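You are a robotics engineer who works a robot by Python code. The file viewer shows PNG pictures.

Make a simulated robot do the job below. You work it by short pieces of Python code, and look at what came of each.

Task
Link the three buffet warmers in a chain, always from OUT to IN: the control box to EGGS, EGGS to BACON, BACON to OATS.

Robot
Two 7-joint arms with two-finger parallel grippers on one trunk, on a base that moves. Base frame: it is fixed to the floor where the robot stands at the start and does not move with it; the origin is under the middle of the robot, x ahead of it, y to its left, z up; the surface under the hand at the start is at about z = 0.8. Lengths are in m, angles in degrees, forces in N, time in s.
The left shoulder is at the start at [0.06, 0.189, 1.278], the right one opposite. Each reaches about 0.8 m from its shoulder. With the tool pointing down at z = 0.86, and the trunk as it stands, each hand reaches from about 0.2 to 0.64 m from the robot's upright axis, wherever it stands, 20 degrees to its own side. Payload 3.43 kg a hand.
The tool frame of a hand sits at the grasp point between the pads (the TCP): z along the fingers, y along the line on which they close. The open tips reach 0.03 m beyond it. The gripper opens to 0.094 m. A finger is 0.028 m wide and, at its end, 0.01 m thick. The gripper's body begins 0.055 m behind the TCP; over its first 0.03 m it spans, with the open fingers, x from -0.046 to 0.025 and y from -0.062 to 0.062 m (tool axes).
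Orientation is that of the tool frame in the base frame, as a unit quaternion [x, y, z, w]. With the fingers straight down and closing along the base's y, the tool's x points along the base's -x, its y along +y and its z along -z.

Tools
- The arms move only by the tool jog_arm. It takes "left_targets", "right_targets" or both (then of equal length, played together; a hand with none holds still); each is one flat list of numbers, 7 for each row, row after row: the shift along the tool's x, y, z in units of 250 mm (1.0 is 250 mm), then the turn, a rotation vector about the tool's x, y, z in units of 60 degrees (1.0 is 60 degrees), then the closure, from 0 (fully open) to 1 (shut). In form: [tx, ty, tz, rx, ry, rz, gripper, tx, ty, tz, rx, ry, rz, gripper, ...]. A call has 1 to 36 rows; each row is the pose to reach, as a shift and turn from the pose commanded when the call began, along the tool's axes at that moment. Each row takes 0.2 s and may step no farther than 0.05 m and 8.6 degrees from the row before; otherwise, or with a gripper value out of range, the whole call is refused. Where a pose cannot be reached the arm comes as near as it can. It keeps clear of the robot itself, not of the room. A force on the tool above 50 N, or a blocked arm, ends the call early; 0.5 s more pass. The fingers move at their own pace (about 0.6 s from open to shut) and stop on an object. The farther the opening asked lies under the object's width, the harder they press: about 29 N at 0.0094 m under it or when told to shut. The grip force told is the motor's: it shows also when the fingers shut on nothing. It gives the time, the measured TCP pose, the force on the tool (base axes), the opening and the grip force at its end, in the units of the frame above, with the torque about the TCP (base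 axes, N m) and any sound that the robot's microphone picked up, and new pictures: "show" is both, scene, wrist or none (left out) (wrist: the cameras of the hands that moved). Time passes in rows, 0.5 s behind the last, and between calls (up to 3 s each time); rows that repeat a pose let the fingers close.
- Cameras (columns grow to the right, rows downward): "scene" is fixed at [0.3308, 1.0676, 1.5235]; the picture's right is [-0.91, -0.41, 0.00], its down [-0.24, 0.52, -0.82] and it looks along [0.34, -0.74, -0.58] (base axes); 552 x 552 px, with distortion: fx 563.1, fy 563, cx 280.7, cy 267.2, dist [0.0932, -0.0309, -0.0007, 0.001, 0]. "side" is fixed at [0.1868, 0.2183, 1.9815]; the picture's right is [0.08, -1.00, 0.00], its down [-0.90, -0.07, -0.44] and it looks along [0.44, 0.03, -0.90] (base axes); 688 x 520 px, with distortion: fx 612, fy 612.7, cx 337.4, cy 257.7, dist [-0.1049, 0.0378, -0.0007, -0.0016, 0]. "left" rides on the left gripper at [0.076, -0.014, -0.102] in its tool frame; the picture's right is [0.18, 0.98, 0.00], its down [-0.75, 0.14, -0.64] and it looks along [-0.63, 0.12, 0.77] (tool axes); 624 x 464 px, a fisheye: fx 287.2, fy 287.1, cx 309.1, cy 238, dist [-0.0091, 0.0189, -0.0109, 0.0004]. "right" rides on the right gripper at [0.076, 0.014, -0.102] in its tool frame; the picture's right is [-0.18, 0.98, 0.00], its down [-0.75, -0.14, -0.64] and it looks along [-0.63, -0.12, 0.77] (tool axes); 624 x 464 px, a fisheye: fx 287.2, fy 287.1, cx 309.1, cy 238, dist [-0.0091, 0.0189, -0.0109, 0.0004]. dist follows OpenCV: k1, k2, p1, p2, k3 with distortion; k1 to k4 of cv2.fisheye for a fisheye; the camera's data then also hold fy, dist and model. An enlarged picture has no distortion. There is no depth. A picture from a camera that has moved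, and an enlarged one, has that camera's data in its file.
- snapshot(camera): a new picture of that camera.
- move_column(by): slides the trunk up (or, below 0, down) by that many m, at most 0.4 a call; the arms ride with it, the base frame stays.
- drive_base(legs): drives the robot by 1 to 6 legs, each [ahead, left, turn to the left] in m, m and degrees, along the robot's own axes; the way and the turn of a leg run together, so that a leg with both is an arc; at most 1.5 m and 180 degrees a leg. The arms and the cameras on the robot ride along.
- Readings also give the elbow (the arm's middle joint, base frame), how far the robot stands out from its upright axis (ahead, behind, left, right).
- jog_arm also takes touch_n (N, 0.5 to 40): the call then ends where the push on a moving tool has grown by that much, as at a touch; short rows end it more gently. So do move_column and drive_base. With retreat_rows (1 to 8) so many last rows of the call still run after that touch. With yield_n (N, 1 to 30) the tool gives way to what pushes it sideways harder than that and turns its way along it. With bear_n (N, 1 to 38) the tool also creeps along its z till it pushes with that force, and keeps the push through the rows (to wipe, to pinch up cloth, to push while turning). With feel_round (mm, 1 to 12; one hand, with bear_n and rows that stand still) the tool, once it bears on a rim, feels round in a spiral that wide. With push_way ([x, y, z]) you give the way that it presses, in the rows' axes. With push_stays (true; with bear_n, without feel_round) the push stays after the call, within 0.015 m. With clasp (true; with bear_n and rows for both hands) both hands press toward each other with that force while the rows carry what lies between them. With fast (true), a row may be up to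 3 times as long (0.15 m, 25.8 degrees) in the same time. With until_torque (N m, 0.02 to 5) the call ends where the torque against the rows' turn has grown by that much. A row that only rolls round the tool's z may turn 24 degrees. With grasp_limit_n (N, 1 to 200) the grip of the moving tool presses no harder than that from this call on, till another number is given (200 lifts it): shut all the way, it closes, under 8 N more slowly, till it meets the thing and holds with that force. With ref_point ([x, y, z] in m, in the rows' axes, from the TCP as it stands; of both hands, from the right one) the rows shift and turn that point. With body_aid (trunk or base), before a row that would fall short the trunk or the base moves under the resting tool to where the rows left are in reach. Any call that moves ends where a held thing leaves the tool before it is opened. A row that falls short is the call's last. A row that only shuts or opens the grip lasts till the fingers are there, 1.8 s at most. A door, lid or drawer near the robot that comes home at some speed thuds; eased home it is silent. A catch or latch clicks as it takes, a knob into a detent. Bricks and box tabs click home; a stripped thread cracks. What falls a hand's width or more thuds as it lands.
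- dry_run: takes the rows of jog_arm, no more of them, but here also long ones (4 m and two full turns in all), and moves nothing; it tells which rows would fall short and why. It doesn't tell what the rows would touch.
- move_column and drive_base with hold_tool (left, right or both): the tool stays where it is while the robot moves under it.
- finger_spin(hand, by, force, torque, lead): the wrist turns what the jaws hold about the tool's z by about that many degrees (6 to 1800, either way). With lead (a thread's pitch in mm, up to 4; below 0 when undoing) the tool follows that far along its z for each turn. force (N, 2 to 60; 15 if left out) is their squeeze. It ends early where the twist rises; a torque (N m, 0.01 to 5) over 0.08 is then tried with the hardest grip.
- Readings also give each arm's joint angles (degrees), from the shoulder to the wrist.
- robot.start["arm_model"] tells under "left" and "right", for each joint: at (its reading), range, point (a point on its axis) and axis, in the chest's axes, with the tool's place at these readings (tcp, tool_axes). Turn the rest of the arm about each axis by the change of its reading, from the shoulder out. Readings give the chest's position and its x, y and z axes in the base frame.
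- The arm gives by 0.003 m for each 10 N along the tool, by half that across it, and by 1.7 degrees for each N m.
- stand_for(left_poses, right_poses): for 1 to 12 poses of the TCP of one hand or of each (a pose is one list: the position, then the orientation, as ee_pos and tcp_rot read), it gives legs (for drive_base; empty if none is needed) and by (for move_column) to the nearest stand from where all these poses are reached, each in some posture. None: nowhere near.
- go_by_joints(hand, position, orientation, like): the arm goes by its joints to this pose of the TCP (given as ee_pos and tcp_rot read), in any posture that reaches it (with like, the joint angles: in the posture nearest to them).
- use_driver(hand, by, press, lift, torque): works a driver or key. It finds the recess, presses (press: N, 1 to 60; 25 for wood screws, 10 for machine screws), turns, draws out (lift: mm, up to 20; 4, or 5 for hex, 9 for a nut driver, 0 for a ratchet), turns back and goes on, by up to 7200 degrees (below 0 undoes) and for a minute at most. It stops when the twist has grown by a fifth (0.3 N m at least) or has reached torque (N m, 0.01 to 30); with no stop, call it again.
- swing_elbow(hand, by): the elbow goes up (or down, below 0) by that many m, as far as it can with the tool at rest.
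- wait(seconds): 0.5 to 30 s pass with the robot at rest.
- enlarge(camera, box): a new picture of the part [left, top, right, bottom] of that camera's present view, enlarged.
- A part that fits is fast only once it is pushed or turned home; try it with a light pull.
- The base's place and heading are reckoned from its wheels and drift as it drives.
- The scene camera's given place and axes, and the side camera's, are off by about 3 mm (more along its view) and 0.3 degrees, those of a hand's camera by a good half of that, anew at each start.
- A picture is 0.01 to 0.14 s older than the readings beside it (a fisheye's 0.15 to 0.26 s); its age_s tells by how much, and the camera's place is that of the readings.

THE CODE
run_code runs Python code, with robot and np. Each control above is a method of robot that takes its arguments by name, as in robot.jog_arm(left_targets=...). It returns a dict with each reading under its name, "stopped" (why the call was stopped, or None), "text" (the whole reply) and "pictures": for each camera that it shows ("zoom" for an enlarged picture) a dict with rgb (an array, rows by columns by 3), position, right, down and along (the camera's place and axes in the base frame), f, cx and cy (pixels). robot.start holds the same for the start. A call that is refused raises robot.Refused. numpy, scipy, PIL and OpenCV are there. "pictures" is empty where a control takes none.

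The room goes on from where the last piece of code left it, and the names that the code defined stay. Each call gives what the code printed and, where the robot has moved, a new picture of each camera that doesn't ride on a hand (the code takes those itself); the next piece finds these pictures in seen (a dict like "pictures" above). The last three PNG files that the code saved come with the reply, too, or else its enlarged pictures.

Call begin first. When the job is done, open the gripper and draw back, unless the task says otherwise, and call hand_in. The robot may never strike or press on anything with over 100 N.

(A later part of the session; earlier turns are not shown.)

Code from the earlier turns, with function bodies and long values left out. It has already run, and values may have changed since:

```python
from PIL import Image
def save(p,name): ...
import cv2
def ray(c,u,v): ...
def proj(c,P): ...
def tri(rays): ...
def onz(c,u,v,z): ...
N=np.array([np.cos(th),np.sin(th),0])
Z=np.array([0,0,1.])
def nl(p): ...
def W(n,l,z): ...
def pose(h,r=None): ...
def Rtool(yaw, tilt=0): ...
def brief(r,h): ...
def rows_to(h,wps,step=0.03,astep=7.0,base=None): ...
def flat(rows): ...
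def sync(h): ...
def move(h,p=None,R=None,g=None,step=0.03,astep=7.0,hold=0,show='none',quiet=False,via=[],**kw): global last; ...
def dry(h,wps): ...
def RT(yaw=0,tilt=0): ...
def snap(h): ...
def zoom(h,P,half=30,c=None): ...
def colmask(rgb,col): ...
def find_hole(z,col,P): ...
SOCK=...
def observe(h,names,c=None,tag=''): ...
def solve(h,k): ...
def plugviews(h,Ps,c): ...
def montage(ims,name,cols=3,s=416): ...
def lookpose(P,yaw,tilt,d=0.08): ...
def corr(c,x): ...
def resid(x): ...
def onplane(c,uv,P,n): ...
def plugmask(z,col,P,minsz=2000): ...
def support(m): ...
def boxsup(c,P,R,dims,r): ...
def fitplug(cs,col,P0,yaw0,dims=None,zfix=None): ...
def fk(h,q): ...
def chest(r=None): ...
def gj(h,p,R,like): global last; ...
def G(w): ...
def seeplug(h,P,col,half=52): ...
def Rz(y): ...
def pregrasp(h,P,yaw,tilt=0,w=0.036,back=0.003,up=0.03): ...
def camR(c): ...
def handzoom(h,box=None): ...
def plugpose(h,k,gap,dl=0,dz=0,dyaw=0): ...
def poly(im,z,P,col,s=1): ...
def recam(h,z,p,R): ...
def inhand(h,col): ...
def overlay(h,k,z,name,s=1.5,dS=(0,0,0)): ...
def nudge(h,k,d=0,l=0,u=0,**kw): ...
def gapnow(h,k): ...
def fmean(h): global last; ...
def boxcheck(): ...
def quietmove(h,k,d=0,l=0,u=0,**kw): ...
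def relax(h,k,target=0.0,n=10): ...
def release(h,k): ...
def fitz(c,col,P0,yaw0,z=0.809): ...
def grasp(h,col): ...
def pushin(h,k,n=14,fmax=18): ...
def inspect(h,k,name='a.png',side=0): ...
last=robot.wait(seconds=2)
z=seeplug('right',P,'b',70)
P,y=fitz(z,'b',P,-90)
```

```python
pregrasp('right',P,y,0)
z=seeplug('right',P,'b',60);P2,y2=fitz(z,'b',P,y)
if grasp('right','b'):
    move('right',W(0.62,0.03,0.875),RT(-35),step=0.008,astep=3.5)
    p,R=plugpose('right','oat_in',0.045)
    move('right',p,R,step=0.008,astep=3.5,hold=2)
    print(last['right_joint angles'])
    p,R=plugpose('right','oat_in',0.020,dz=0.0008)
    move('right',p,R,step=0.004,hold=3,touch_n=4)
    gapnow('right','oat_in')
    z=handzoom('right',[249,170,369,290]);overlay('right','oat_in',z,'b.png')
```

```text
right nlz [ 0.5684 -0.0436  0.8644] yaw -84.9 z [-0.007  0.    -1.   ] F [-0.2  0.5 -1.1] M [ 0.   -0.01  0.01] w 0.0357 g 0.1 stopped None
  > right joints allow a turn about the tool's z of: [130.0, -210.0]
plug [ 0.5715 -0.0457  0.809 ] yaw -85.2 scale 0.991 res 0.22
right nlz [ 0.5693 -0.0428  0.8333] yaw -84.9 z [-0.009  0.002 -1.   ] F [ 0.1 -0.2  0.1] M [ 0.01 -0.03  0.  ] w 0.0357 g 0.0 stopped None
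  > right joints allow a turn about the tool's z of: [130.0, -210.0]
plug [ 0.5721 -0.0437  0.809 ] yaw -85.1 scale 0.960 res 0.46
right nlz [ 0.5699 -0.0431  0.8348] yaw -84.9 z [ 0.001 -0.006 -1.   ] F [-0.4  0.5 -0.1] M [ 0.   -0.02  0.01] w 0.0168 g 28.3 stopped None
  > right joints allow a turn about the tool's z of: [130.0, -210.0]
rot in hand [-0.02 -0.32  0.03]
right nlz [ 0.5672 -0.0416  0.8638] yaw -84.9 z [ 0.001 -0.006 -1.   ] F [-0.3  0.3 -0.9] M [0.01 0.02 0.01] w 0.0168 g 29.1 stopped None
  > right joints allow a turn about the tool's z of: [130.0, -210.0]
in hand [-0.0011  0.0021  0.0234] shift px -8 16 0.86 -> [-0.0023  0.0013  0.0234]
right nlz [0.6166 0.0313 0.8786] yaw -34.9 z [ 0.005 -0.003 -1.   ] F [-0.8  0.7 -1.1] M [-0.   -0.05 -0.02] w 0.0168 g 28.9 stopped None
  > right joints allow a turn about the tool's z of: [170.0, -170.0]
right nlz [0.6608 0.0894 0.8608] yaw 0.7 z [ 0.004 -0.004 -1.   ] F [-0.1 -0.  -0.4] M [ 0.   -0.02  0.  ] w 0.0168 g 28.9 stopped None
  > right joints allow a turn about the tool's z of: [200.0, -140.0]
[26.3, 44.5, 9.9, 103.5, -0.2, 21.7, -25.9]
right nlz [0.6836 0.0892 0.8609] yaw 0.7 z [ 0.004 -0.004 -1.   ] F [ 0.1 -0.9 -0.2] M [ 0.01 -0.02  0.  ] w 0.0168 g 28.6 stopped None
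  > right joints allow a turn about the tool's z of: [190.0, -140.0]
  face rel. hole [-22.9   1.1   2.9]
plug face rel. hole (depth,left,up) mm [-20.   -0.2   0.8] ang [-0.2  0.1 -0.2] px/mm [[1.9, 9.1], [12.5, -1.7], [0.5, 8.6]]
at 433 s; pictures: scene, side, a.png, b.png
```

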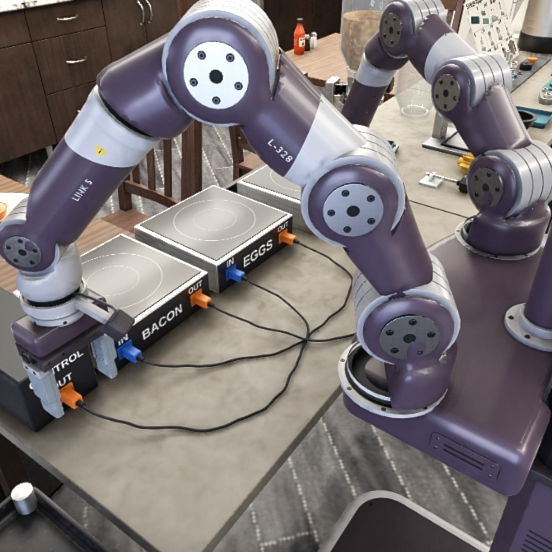

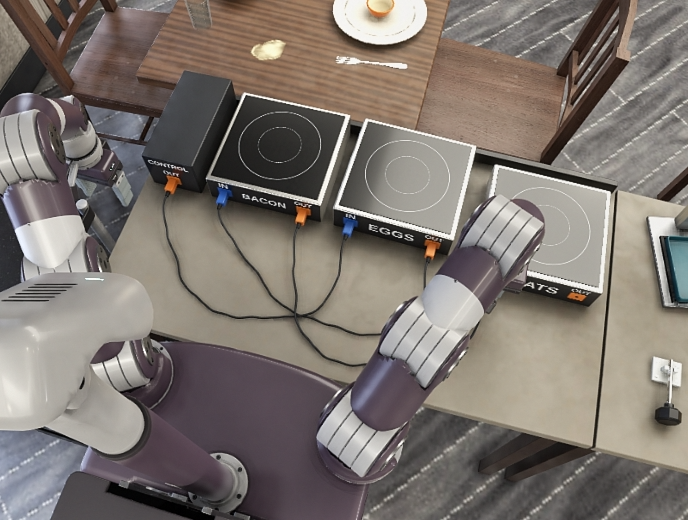

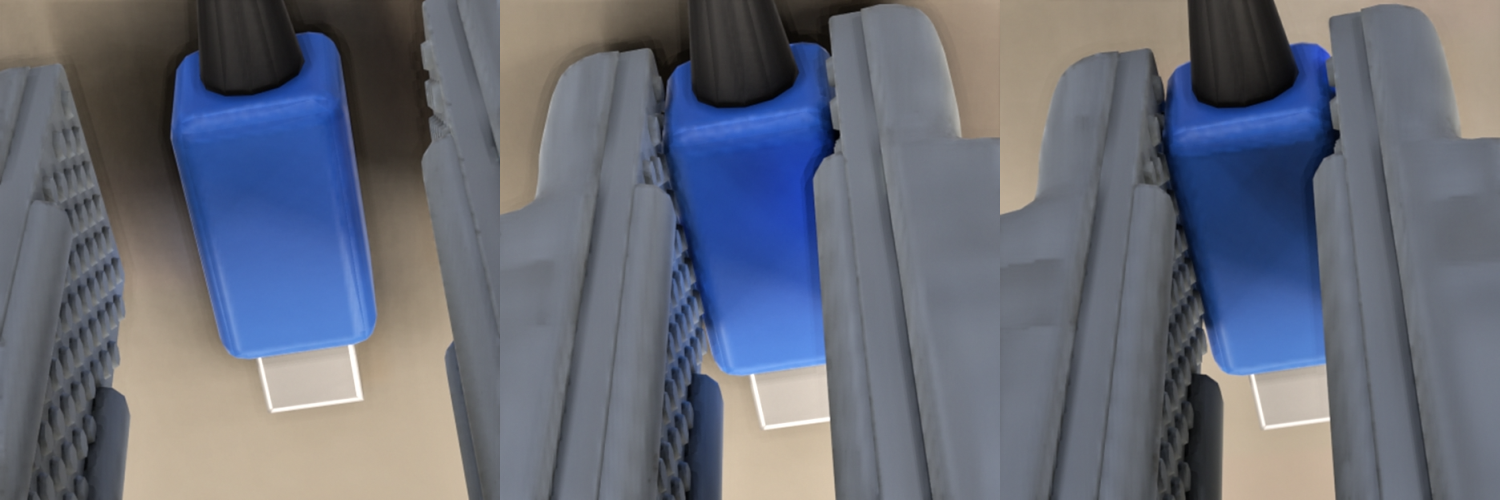

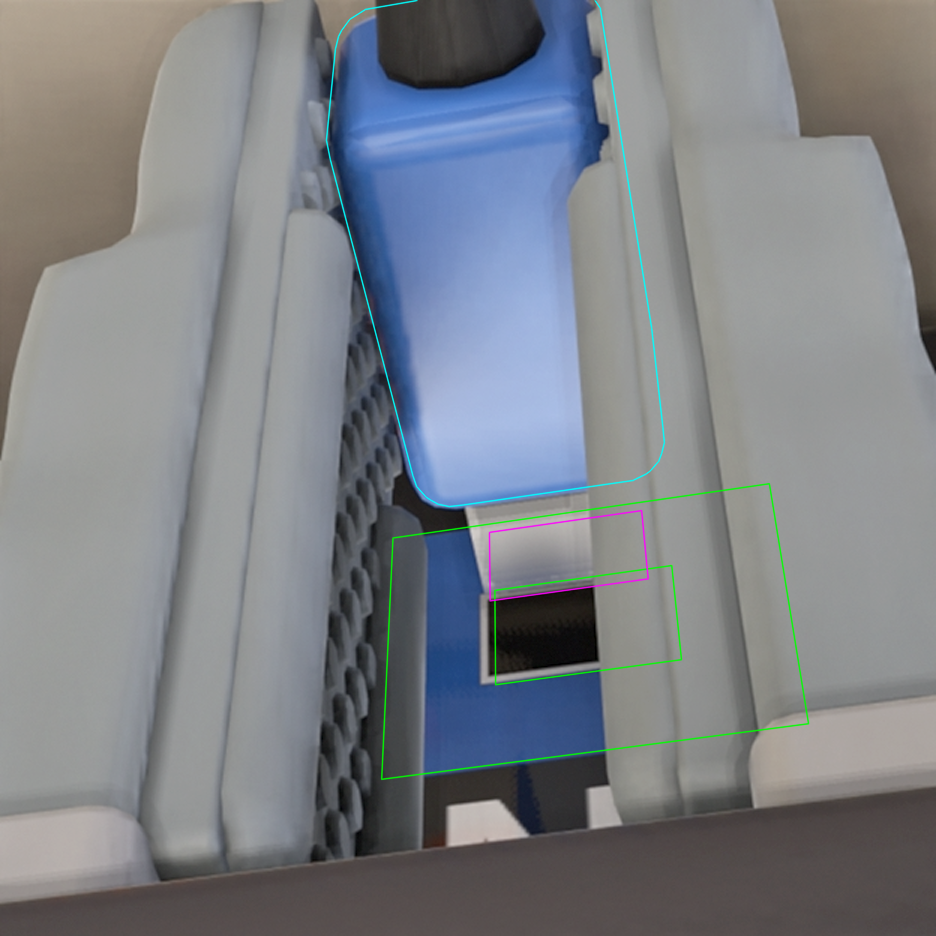

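```python
nudge('right','oat_in',0.001,-0.0005,0.0002,hold=1,quiet=True)
r=nudge('right','oat_in',0.011,step=0.0007,touch_n=5)
fmean('right');gapnow('right','oat_in')
z=handzoom('right',[249,170,369,290]);overlay('right','oat_in',z,'b.png')
```

```text
> right joints allow a turn about the tool's z of: [190.0, -140.0]
right nlz [0.6956 0.0881 0.8603] yaw 0.6 z [-0.002 -0.004 -1.   ] F [-2.4 -0.7 -2.5] M [-0.01  0.13 -0.07] w 0.0168 g 29.8 stopped None
  > right joints allow a turn about the tool's z of: [190.0, -150.0]
  mean F [-3.  -0.9 -2.7] M [-0.017  0.139 -0.04 ] [0.6957 0.0882 0.8603]
  face rel. hole [-11.1  -0.2   2.2]
plug face rel. hole (depth,left,up) mm [-8.2 -0.7  0.9] ang [-0.2  0.4 -0.3] px/mm [[2.1, 10.0], [13.1, -1.9], [0.4, 8.4]]
at 438 s; pictures: scene, side, b.png
```

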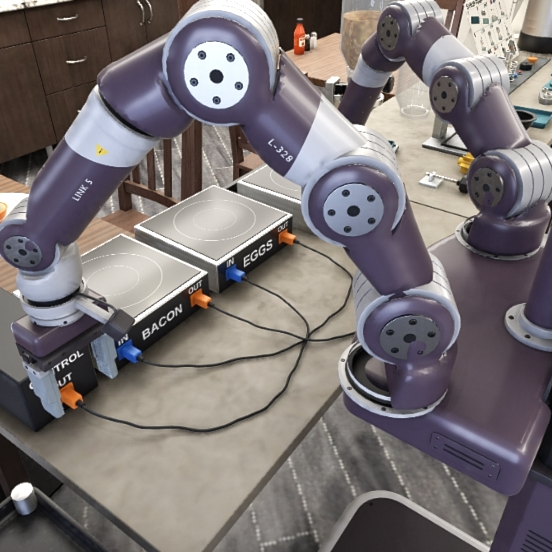

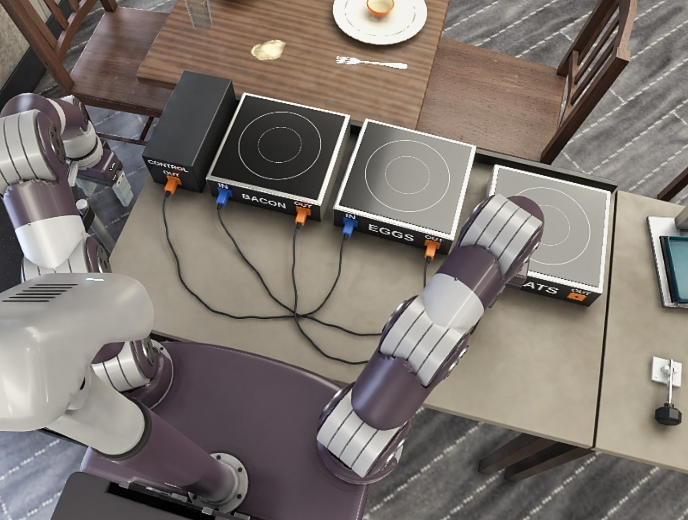

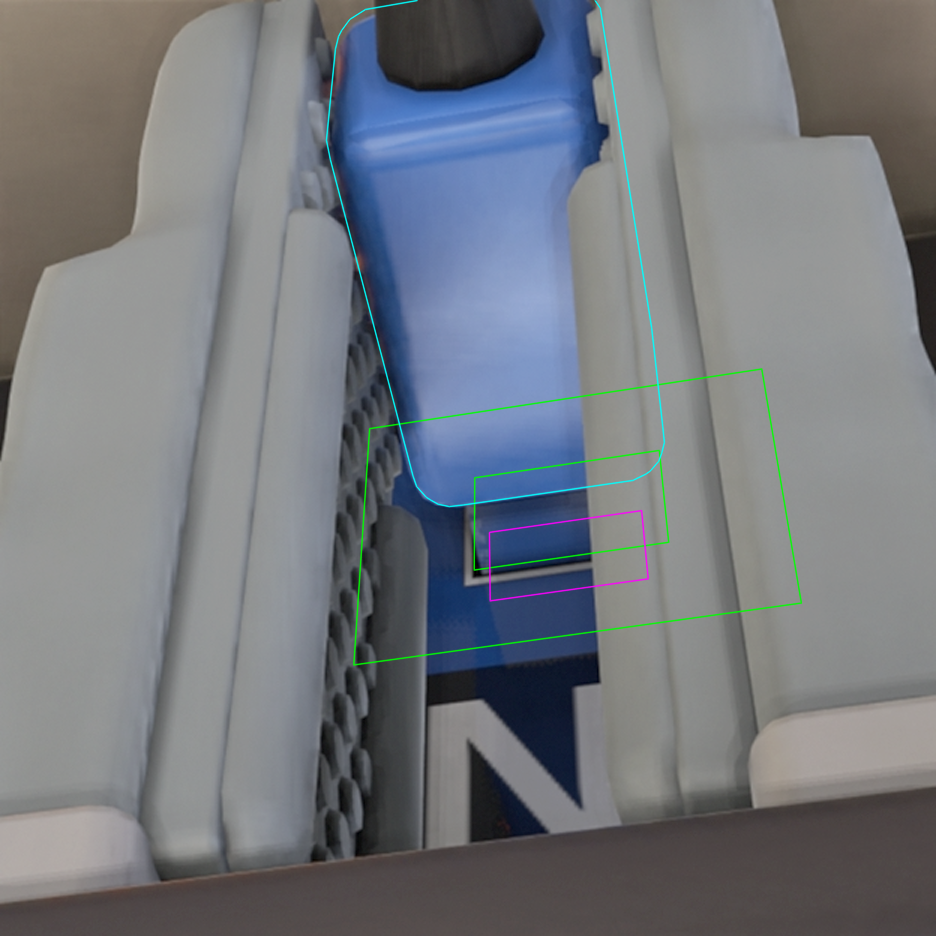

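```python
pushin('right','oat_in',fmax=16)
```

```text
mean F [-2.8 -0.8 -2.5] M [-0.011  0.11  -0.06 ] [0.6957 0.0882 0.8603]
  mean F [-3.2  0.  -0.8] M [0.008 0.114 0.   ] [0.6975 0.0879 0.8607]
  face rel. hole [-9.2 -0.4  2.6]
  mean F [-5.1  0.4  1.9] M [ 0.018  0.065 -0.02 ] [0.6971 0.0891 0.8603]
  face rel. hole [-9.6  0.8  2.2]
  mean F [-8.4  0.   1.1] M [0.038 0.17  0.02 ] [0.6998 0.0883 0.8622]
  face rel. hole [-7. -0.  4.]
  mean F [-10.5  -1.2   1.1] M [-0.052  0.214 -0.07 ] [0.6997 0.0886 0.8623]
  face rel. hole [-7.1  0.2  4.1]
  mean F [-13.1  -1.5   0.7] M [-0.032  0.32  -0.07 ] [0.7007 0.0885 0.8627]
  face rel. hole [-6.3  0.1  4.4]
  > ['heard: snap']
  mean F [-9.6 -0.3  0.8] M [ 0.015  0.186 -0.06 ] [0.7044 0.09   0.8602]
  face rel. hole [-2.5  1.6  2. ]
  mean F [-13.2  -1.1  -0.9] M [-0.044  0.277  0.04 ] [0.7049 0.09   0.8603]
  face rel. hole [-2.   1.5  2. ]
  mean F [-17.4   0.2   1.6] M [0.01  0.318 0.09 ] [0.7056 0.0885 0.8621]
  face rel. hole [-1.4  0.1  3.8]
snap True
  box shift px {'ctl': (0.0, 0.0, 1.0), 'bac': (0.0, 0.0, 1.0), 'egg': (0.0, 0.0, 1.0), 'oat': (0.0, 0.0, 1.0)}
plug face rel. hole (depth,left,up) mm [2.  0.3 3.4] ang [-0.1  1.  -0.1] px/mm [[2.3, 10.9], [13.4, -2.0], [0.3, 7.9]]
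at 451 s; pictures: scene, side, b.png
```

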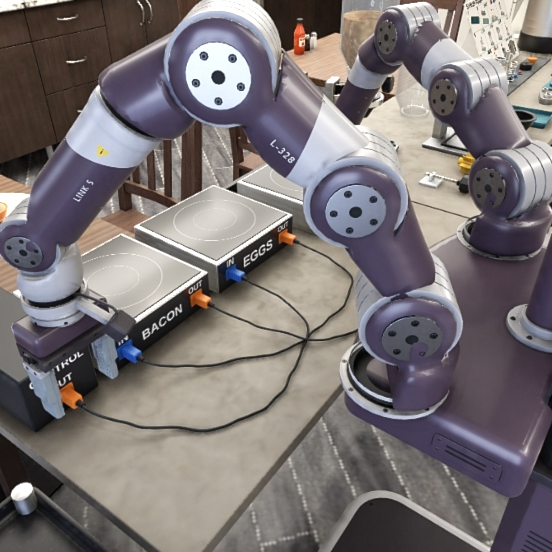

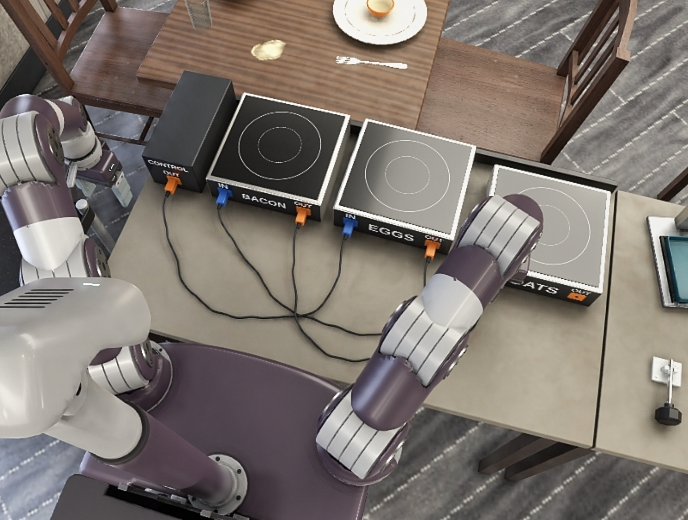

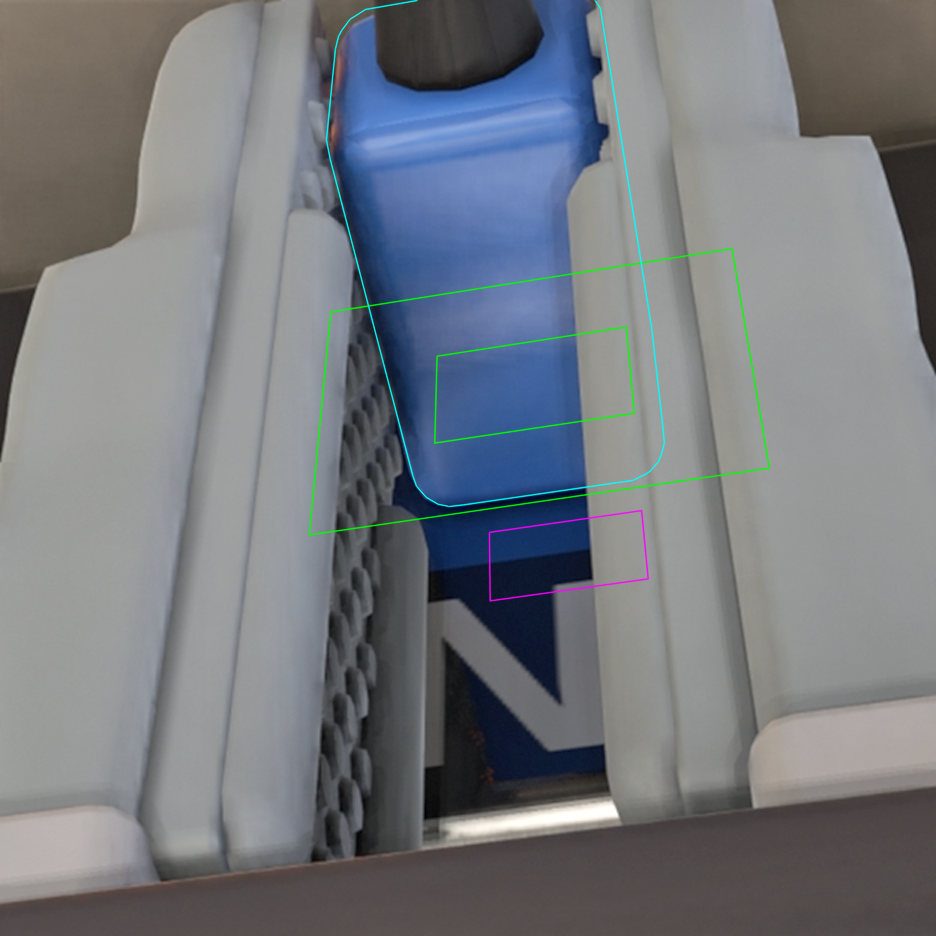

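```python
relax('right','oat_in',0);gapnow('right','oat_in')
relax('right','oat_in',3.0,4);gapnow('right','oat_in')
release('right','oat_in')
ims={}
for k in('oat_in','egg_out','egg_in'): ims[k]=inspect('right',k,'t.png')['rgb']
move('right',W(0.60,0.05,1.02),RT(0),g=0,quiet=True)
move('left',W(0.70,0.70,0.99),RT(0),quiet=True)
for k in('bac_out','bac_in'): ims[k]=inspect('left',k,'t.png')['rgb']
move('left',W(0.75,0.72,0.98),RT(0),quiet=True)
move('left',W(0.76,0.808,0.975),RT(0),quiet=True,hold=2)
ims['ctl_out']=zoom('left',SOCK['ctl_out']-N*0.012,52)['rgb']
move('left',W(0.60,0.82,1.02),RT(0),g=0,quiet=True)
import os;os.remove('t.png')
montage([ims[k] for k in('ctl_out','egg_in','egg_out','bac_in','bac_out','oat_in')],'a.png',3,450)
```

```text
mean F [-17.7   0.3   1.6] M [-0.006  0.294  0.1  ] [0.7056 0.0885 0.8621]
  mean F [-13.1  -1.9  -0.8] M [-0.044  0.277  0.02 ] [0.7056 0.0885 0.8621]
  mean F [-4.4  0.2 -1.5] M [0.042 0.151 0.06 ] [0.7054 0.0884 0.8619]
  mean F [-0.7  2.3 -3.9] M [0.059 0.113 0.06 ] [0.7053 0.0884 0.8618]
  face rel. hole [-1.4  0.   3.7]
  mean F [ 0.1  1.9 -3.5] M [0.069 0.064 0.03 ] [0.7053 0.0884 0.8618]
  mean F [-0.6  2.4 -1. ] M [0.053 0.041 0.09 ] [0.7053 0.0884 0.8617]
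  mean F [ 2.3  1.7 -1.8] M [ 0.053 -0.01   0.06 ] [0.7041 0.0876 0.8606]
  face rel. hole [-2.5 -0.8  2.6]
  mean F [ 1.6  0.8 -1.1] M [-0.006 -0.022 -0.03 ] [0.7041 0.0877 0.8606]
  > right joints allow a turn about the tool's z of: [190.0, -150.0]
  > right joints allow a turn about the tool's z of: [190.0, -140.0]
  > right joints allow a turn about the tool's z of: [190.0, -140.0]
  > right joints allow a turn about the tool's z of: [190.0, -150.0]
  > right joints allow a turn about the tool's z of: [170.0, -160.0]
  > right joints allow a turn about the tool's z of: [150.0, -180.0]
  > right joints allow a turn about the tool's z of: [200.0, -130.0]
  > left joints allow a turn about the tool's z of: [160.0, -180.0]
  > left joints allow a turn about the tool's z of: [180.0, -150.0]
  > left joints allow a turn about the tool's z of: [160.0, -180.0]
  > left joints allow a turn about the tool's z of: [160.0, -180.0]
  > left joints allow a turn about the tool's z of: [150.0, -190.0]
  > left joints allow a turn about the tool's z of: [140.0, -200.0]
at 484 s; pictures: scene, side, a.png
```

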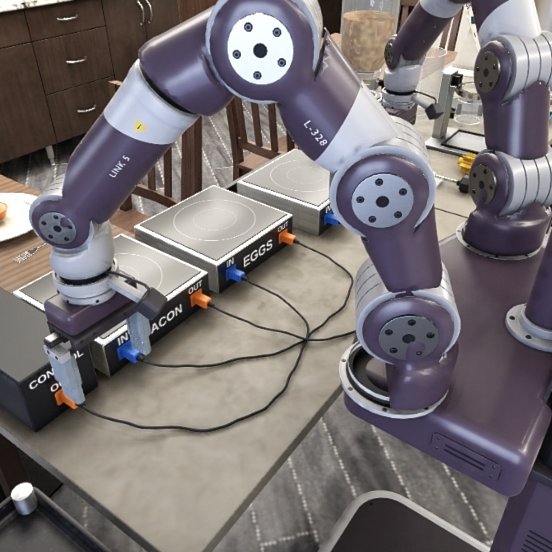

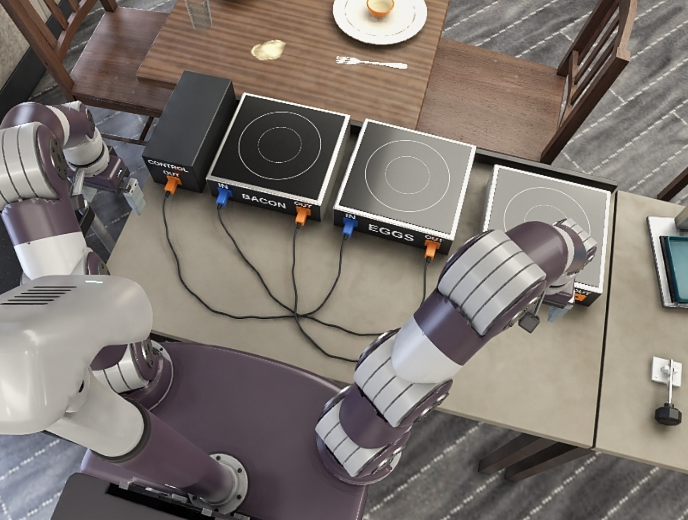

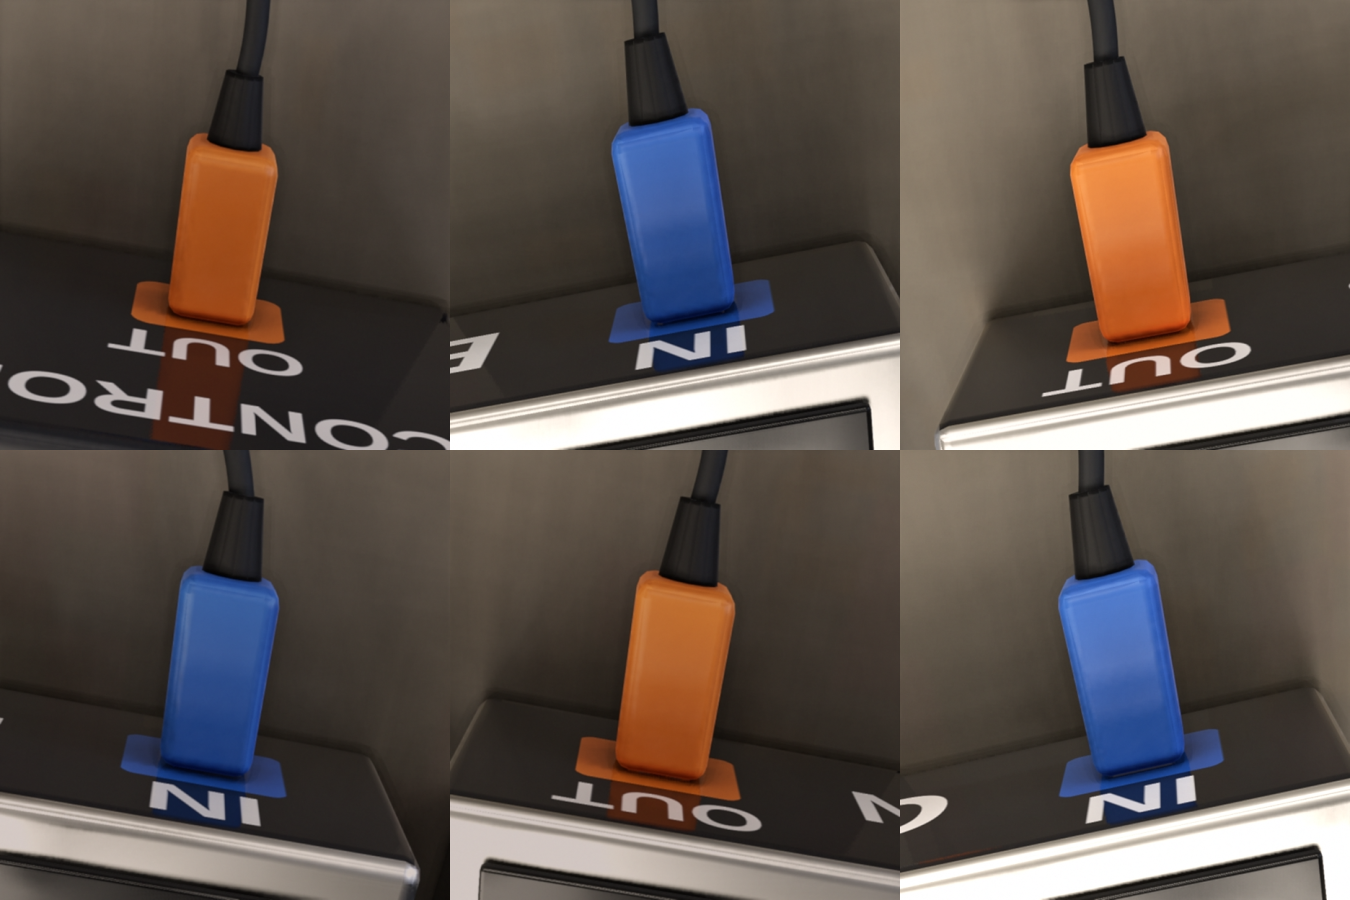

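```python
a=ims['egg_in'][330:560,170:480];b=ims['oat_in'][330:560,170:480]
Image.fromarray(cv2.resize(np.hstack([a,b]),None,fx=2,fy=2,interpolation=cv2.INTER_CUBIC)).save('a.png')
last=robot.move_column(by=0.13)
last=robot.drive_base(legs=[[-0.28,0,0]])
print(last['stopped'],last['left_width'],last['right_width'])
last=robot.wait(seconds=3);print([l for l in last['text'].split('\n') if 'heard' in l])
boxcheck()
save(robot.enlarge(camera='side',box=[130,130,620,420])['pictures']['zoom'],'b.png')
```

```text
None 0.094 0.094
[]
  box shift px {'ctl': (0.0, 0.0, 1.0), 'bac': (0.0, 0.0, 1.0), 'egg': (0.0, 0.0, 1.0), 'oat': (0.0, 0.0, 1.0)}
at 491 s; pictures: scene, side, a.png, b.png
```

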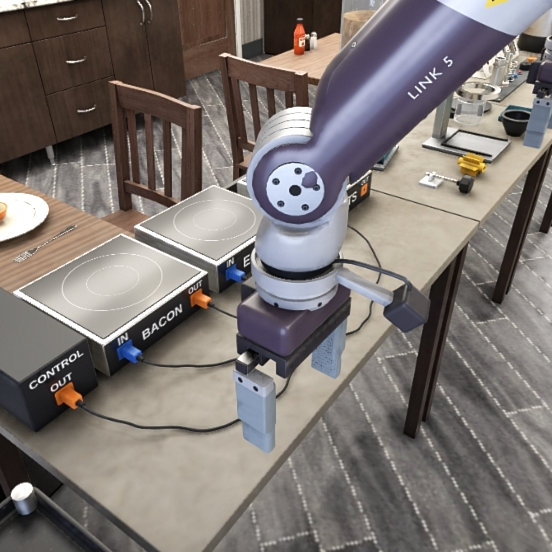

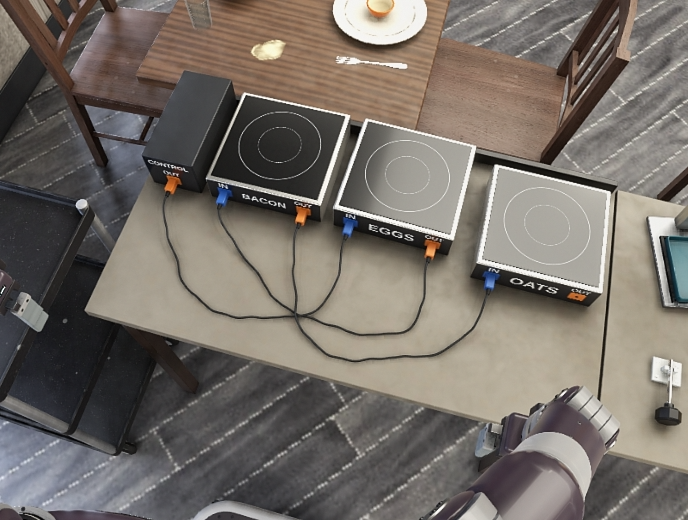

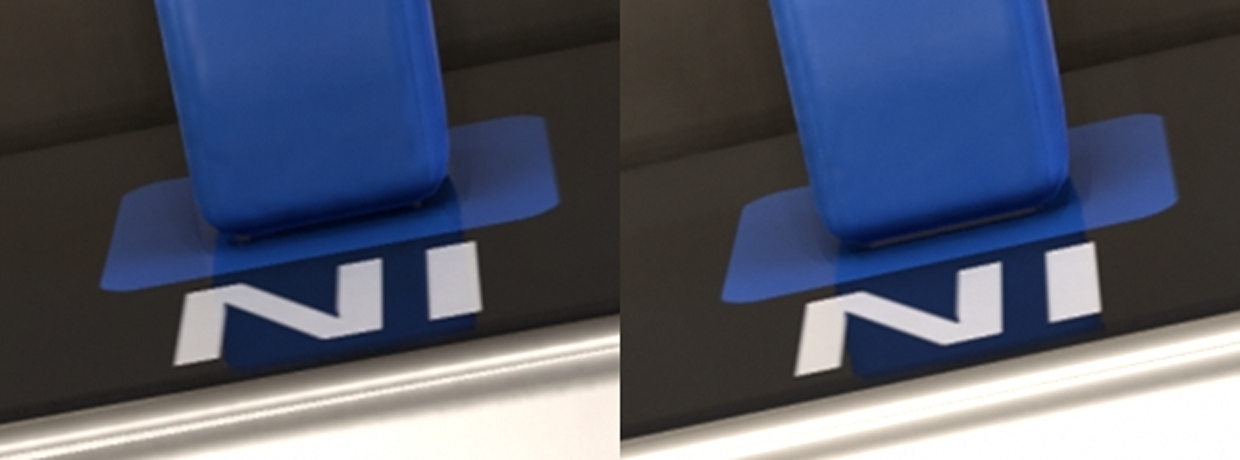

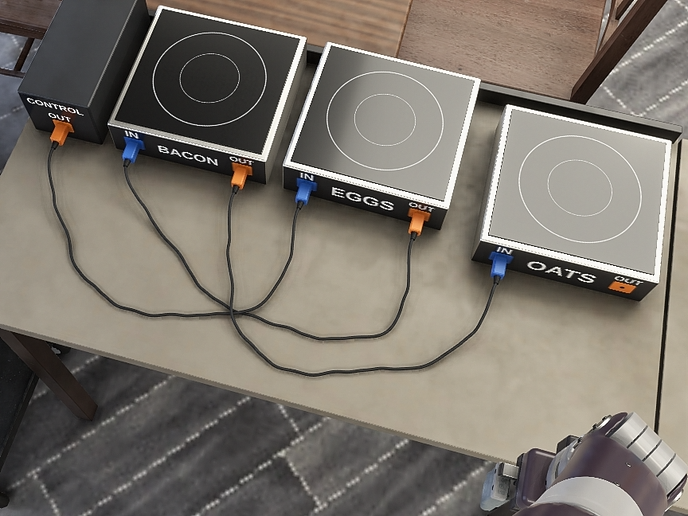

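Request:
hand_in()

```text
Handed in.
```

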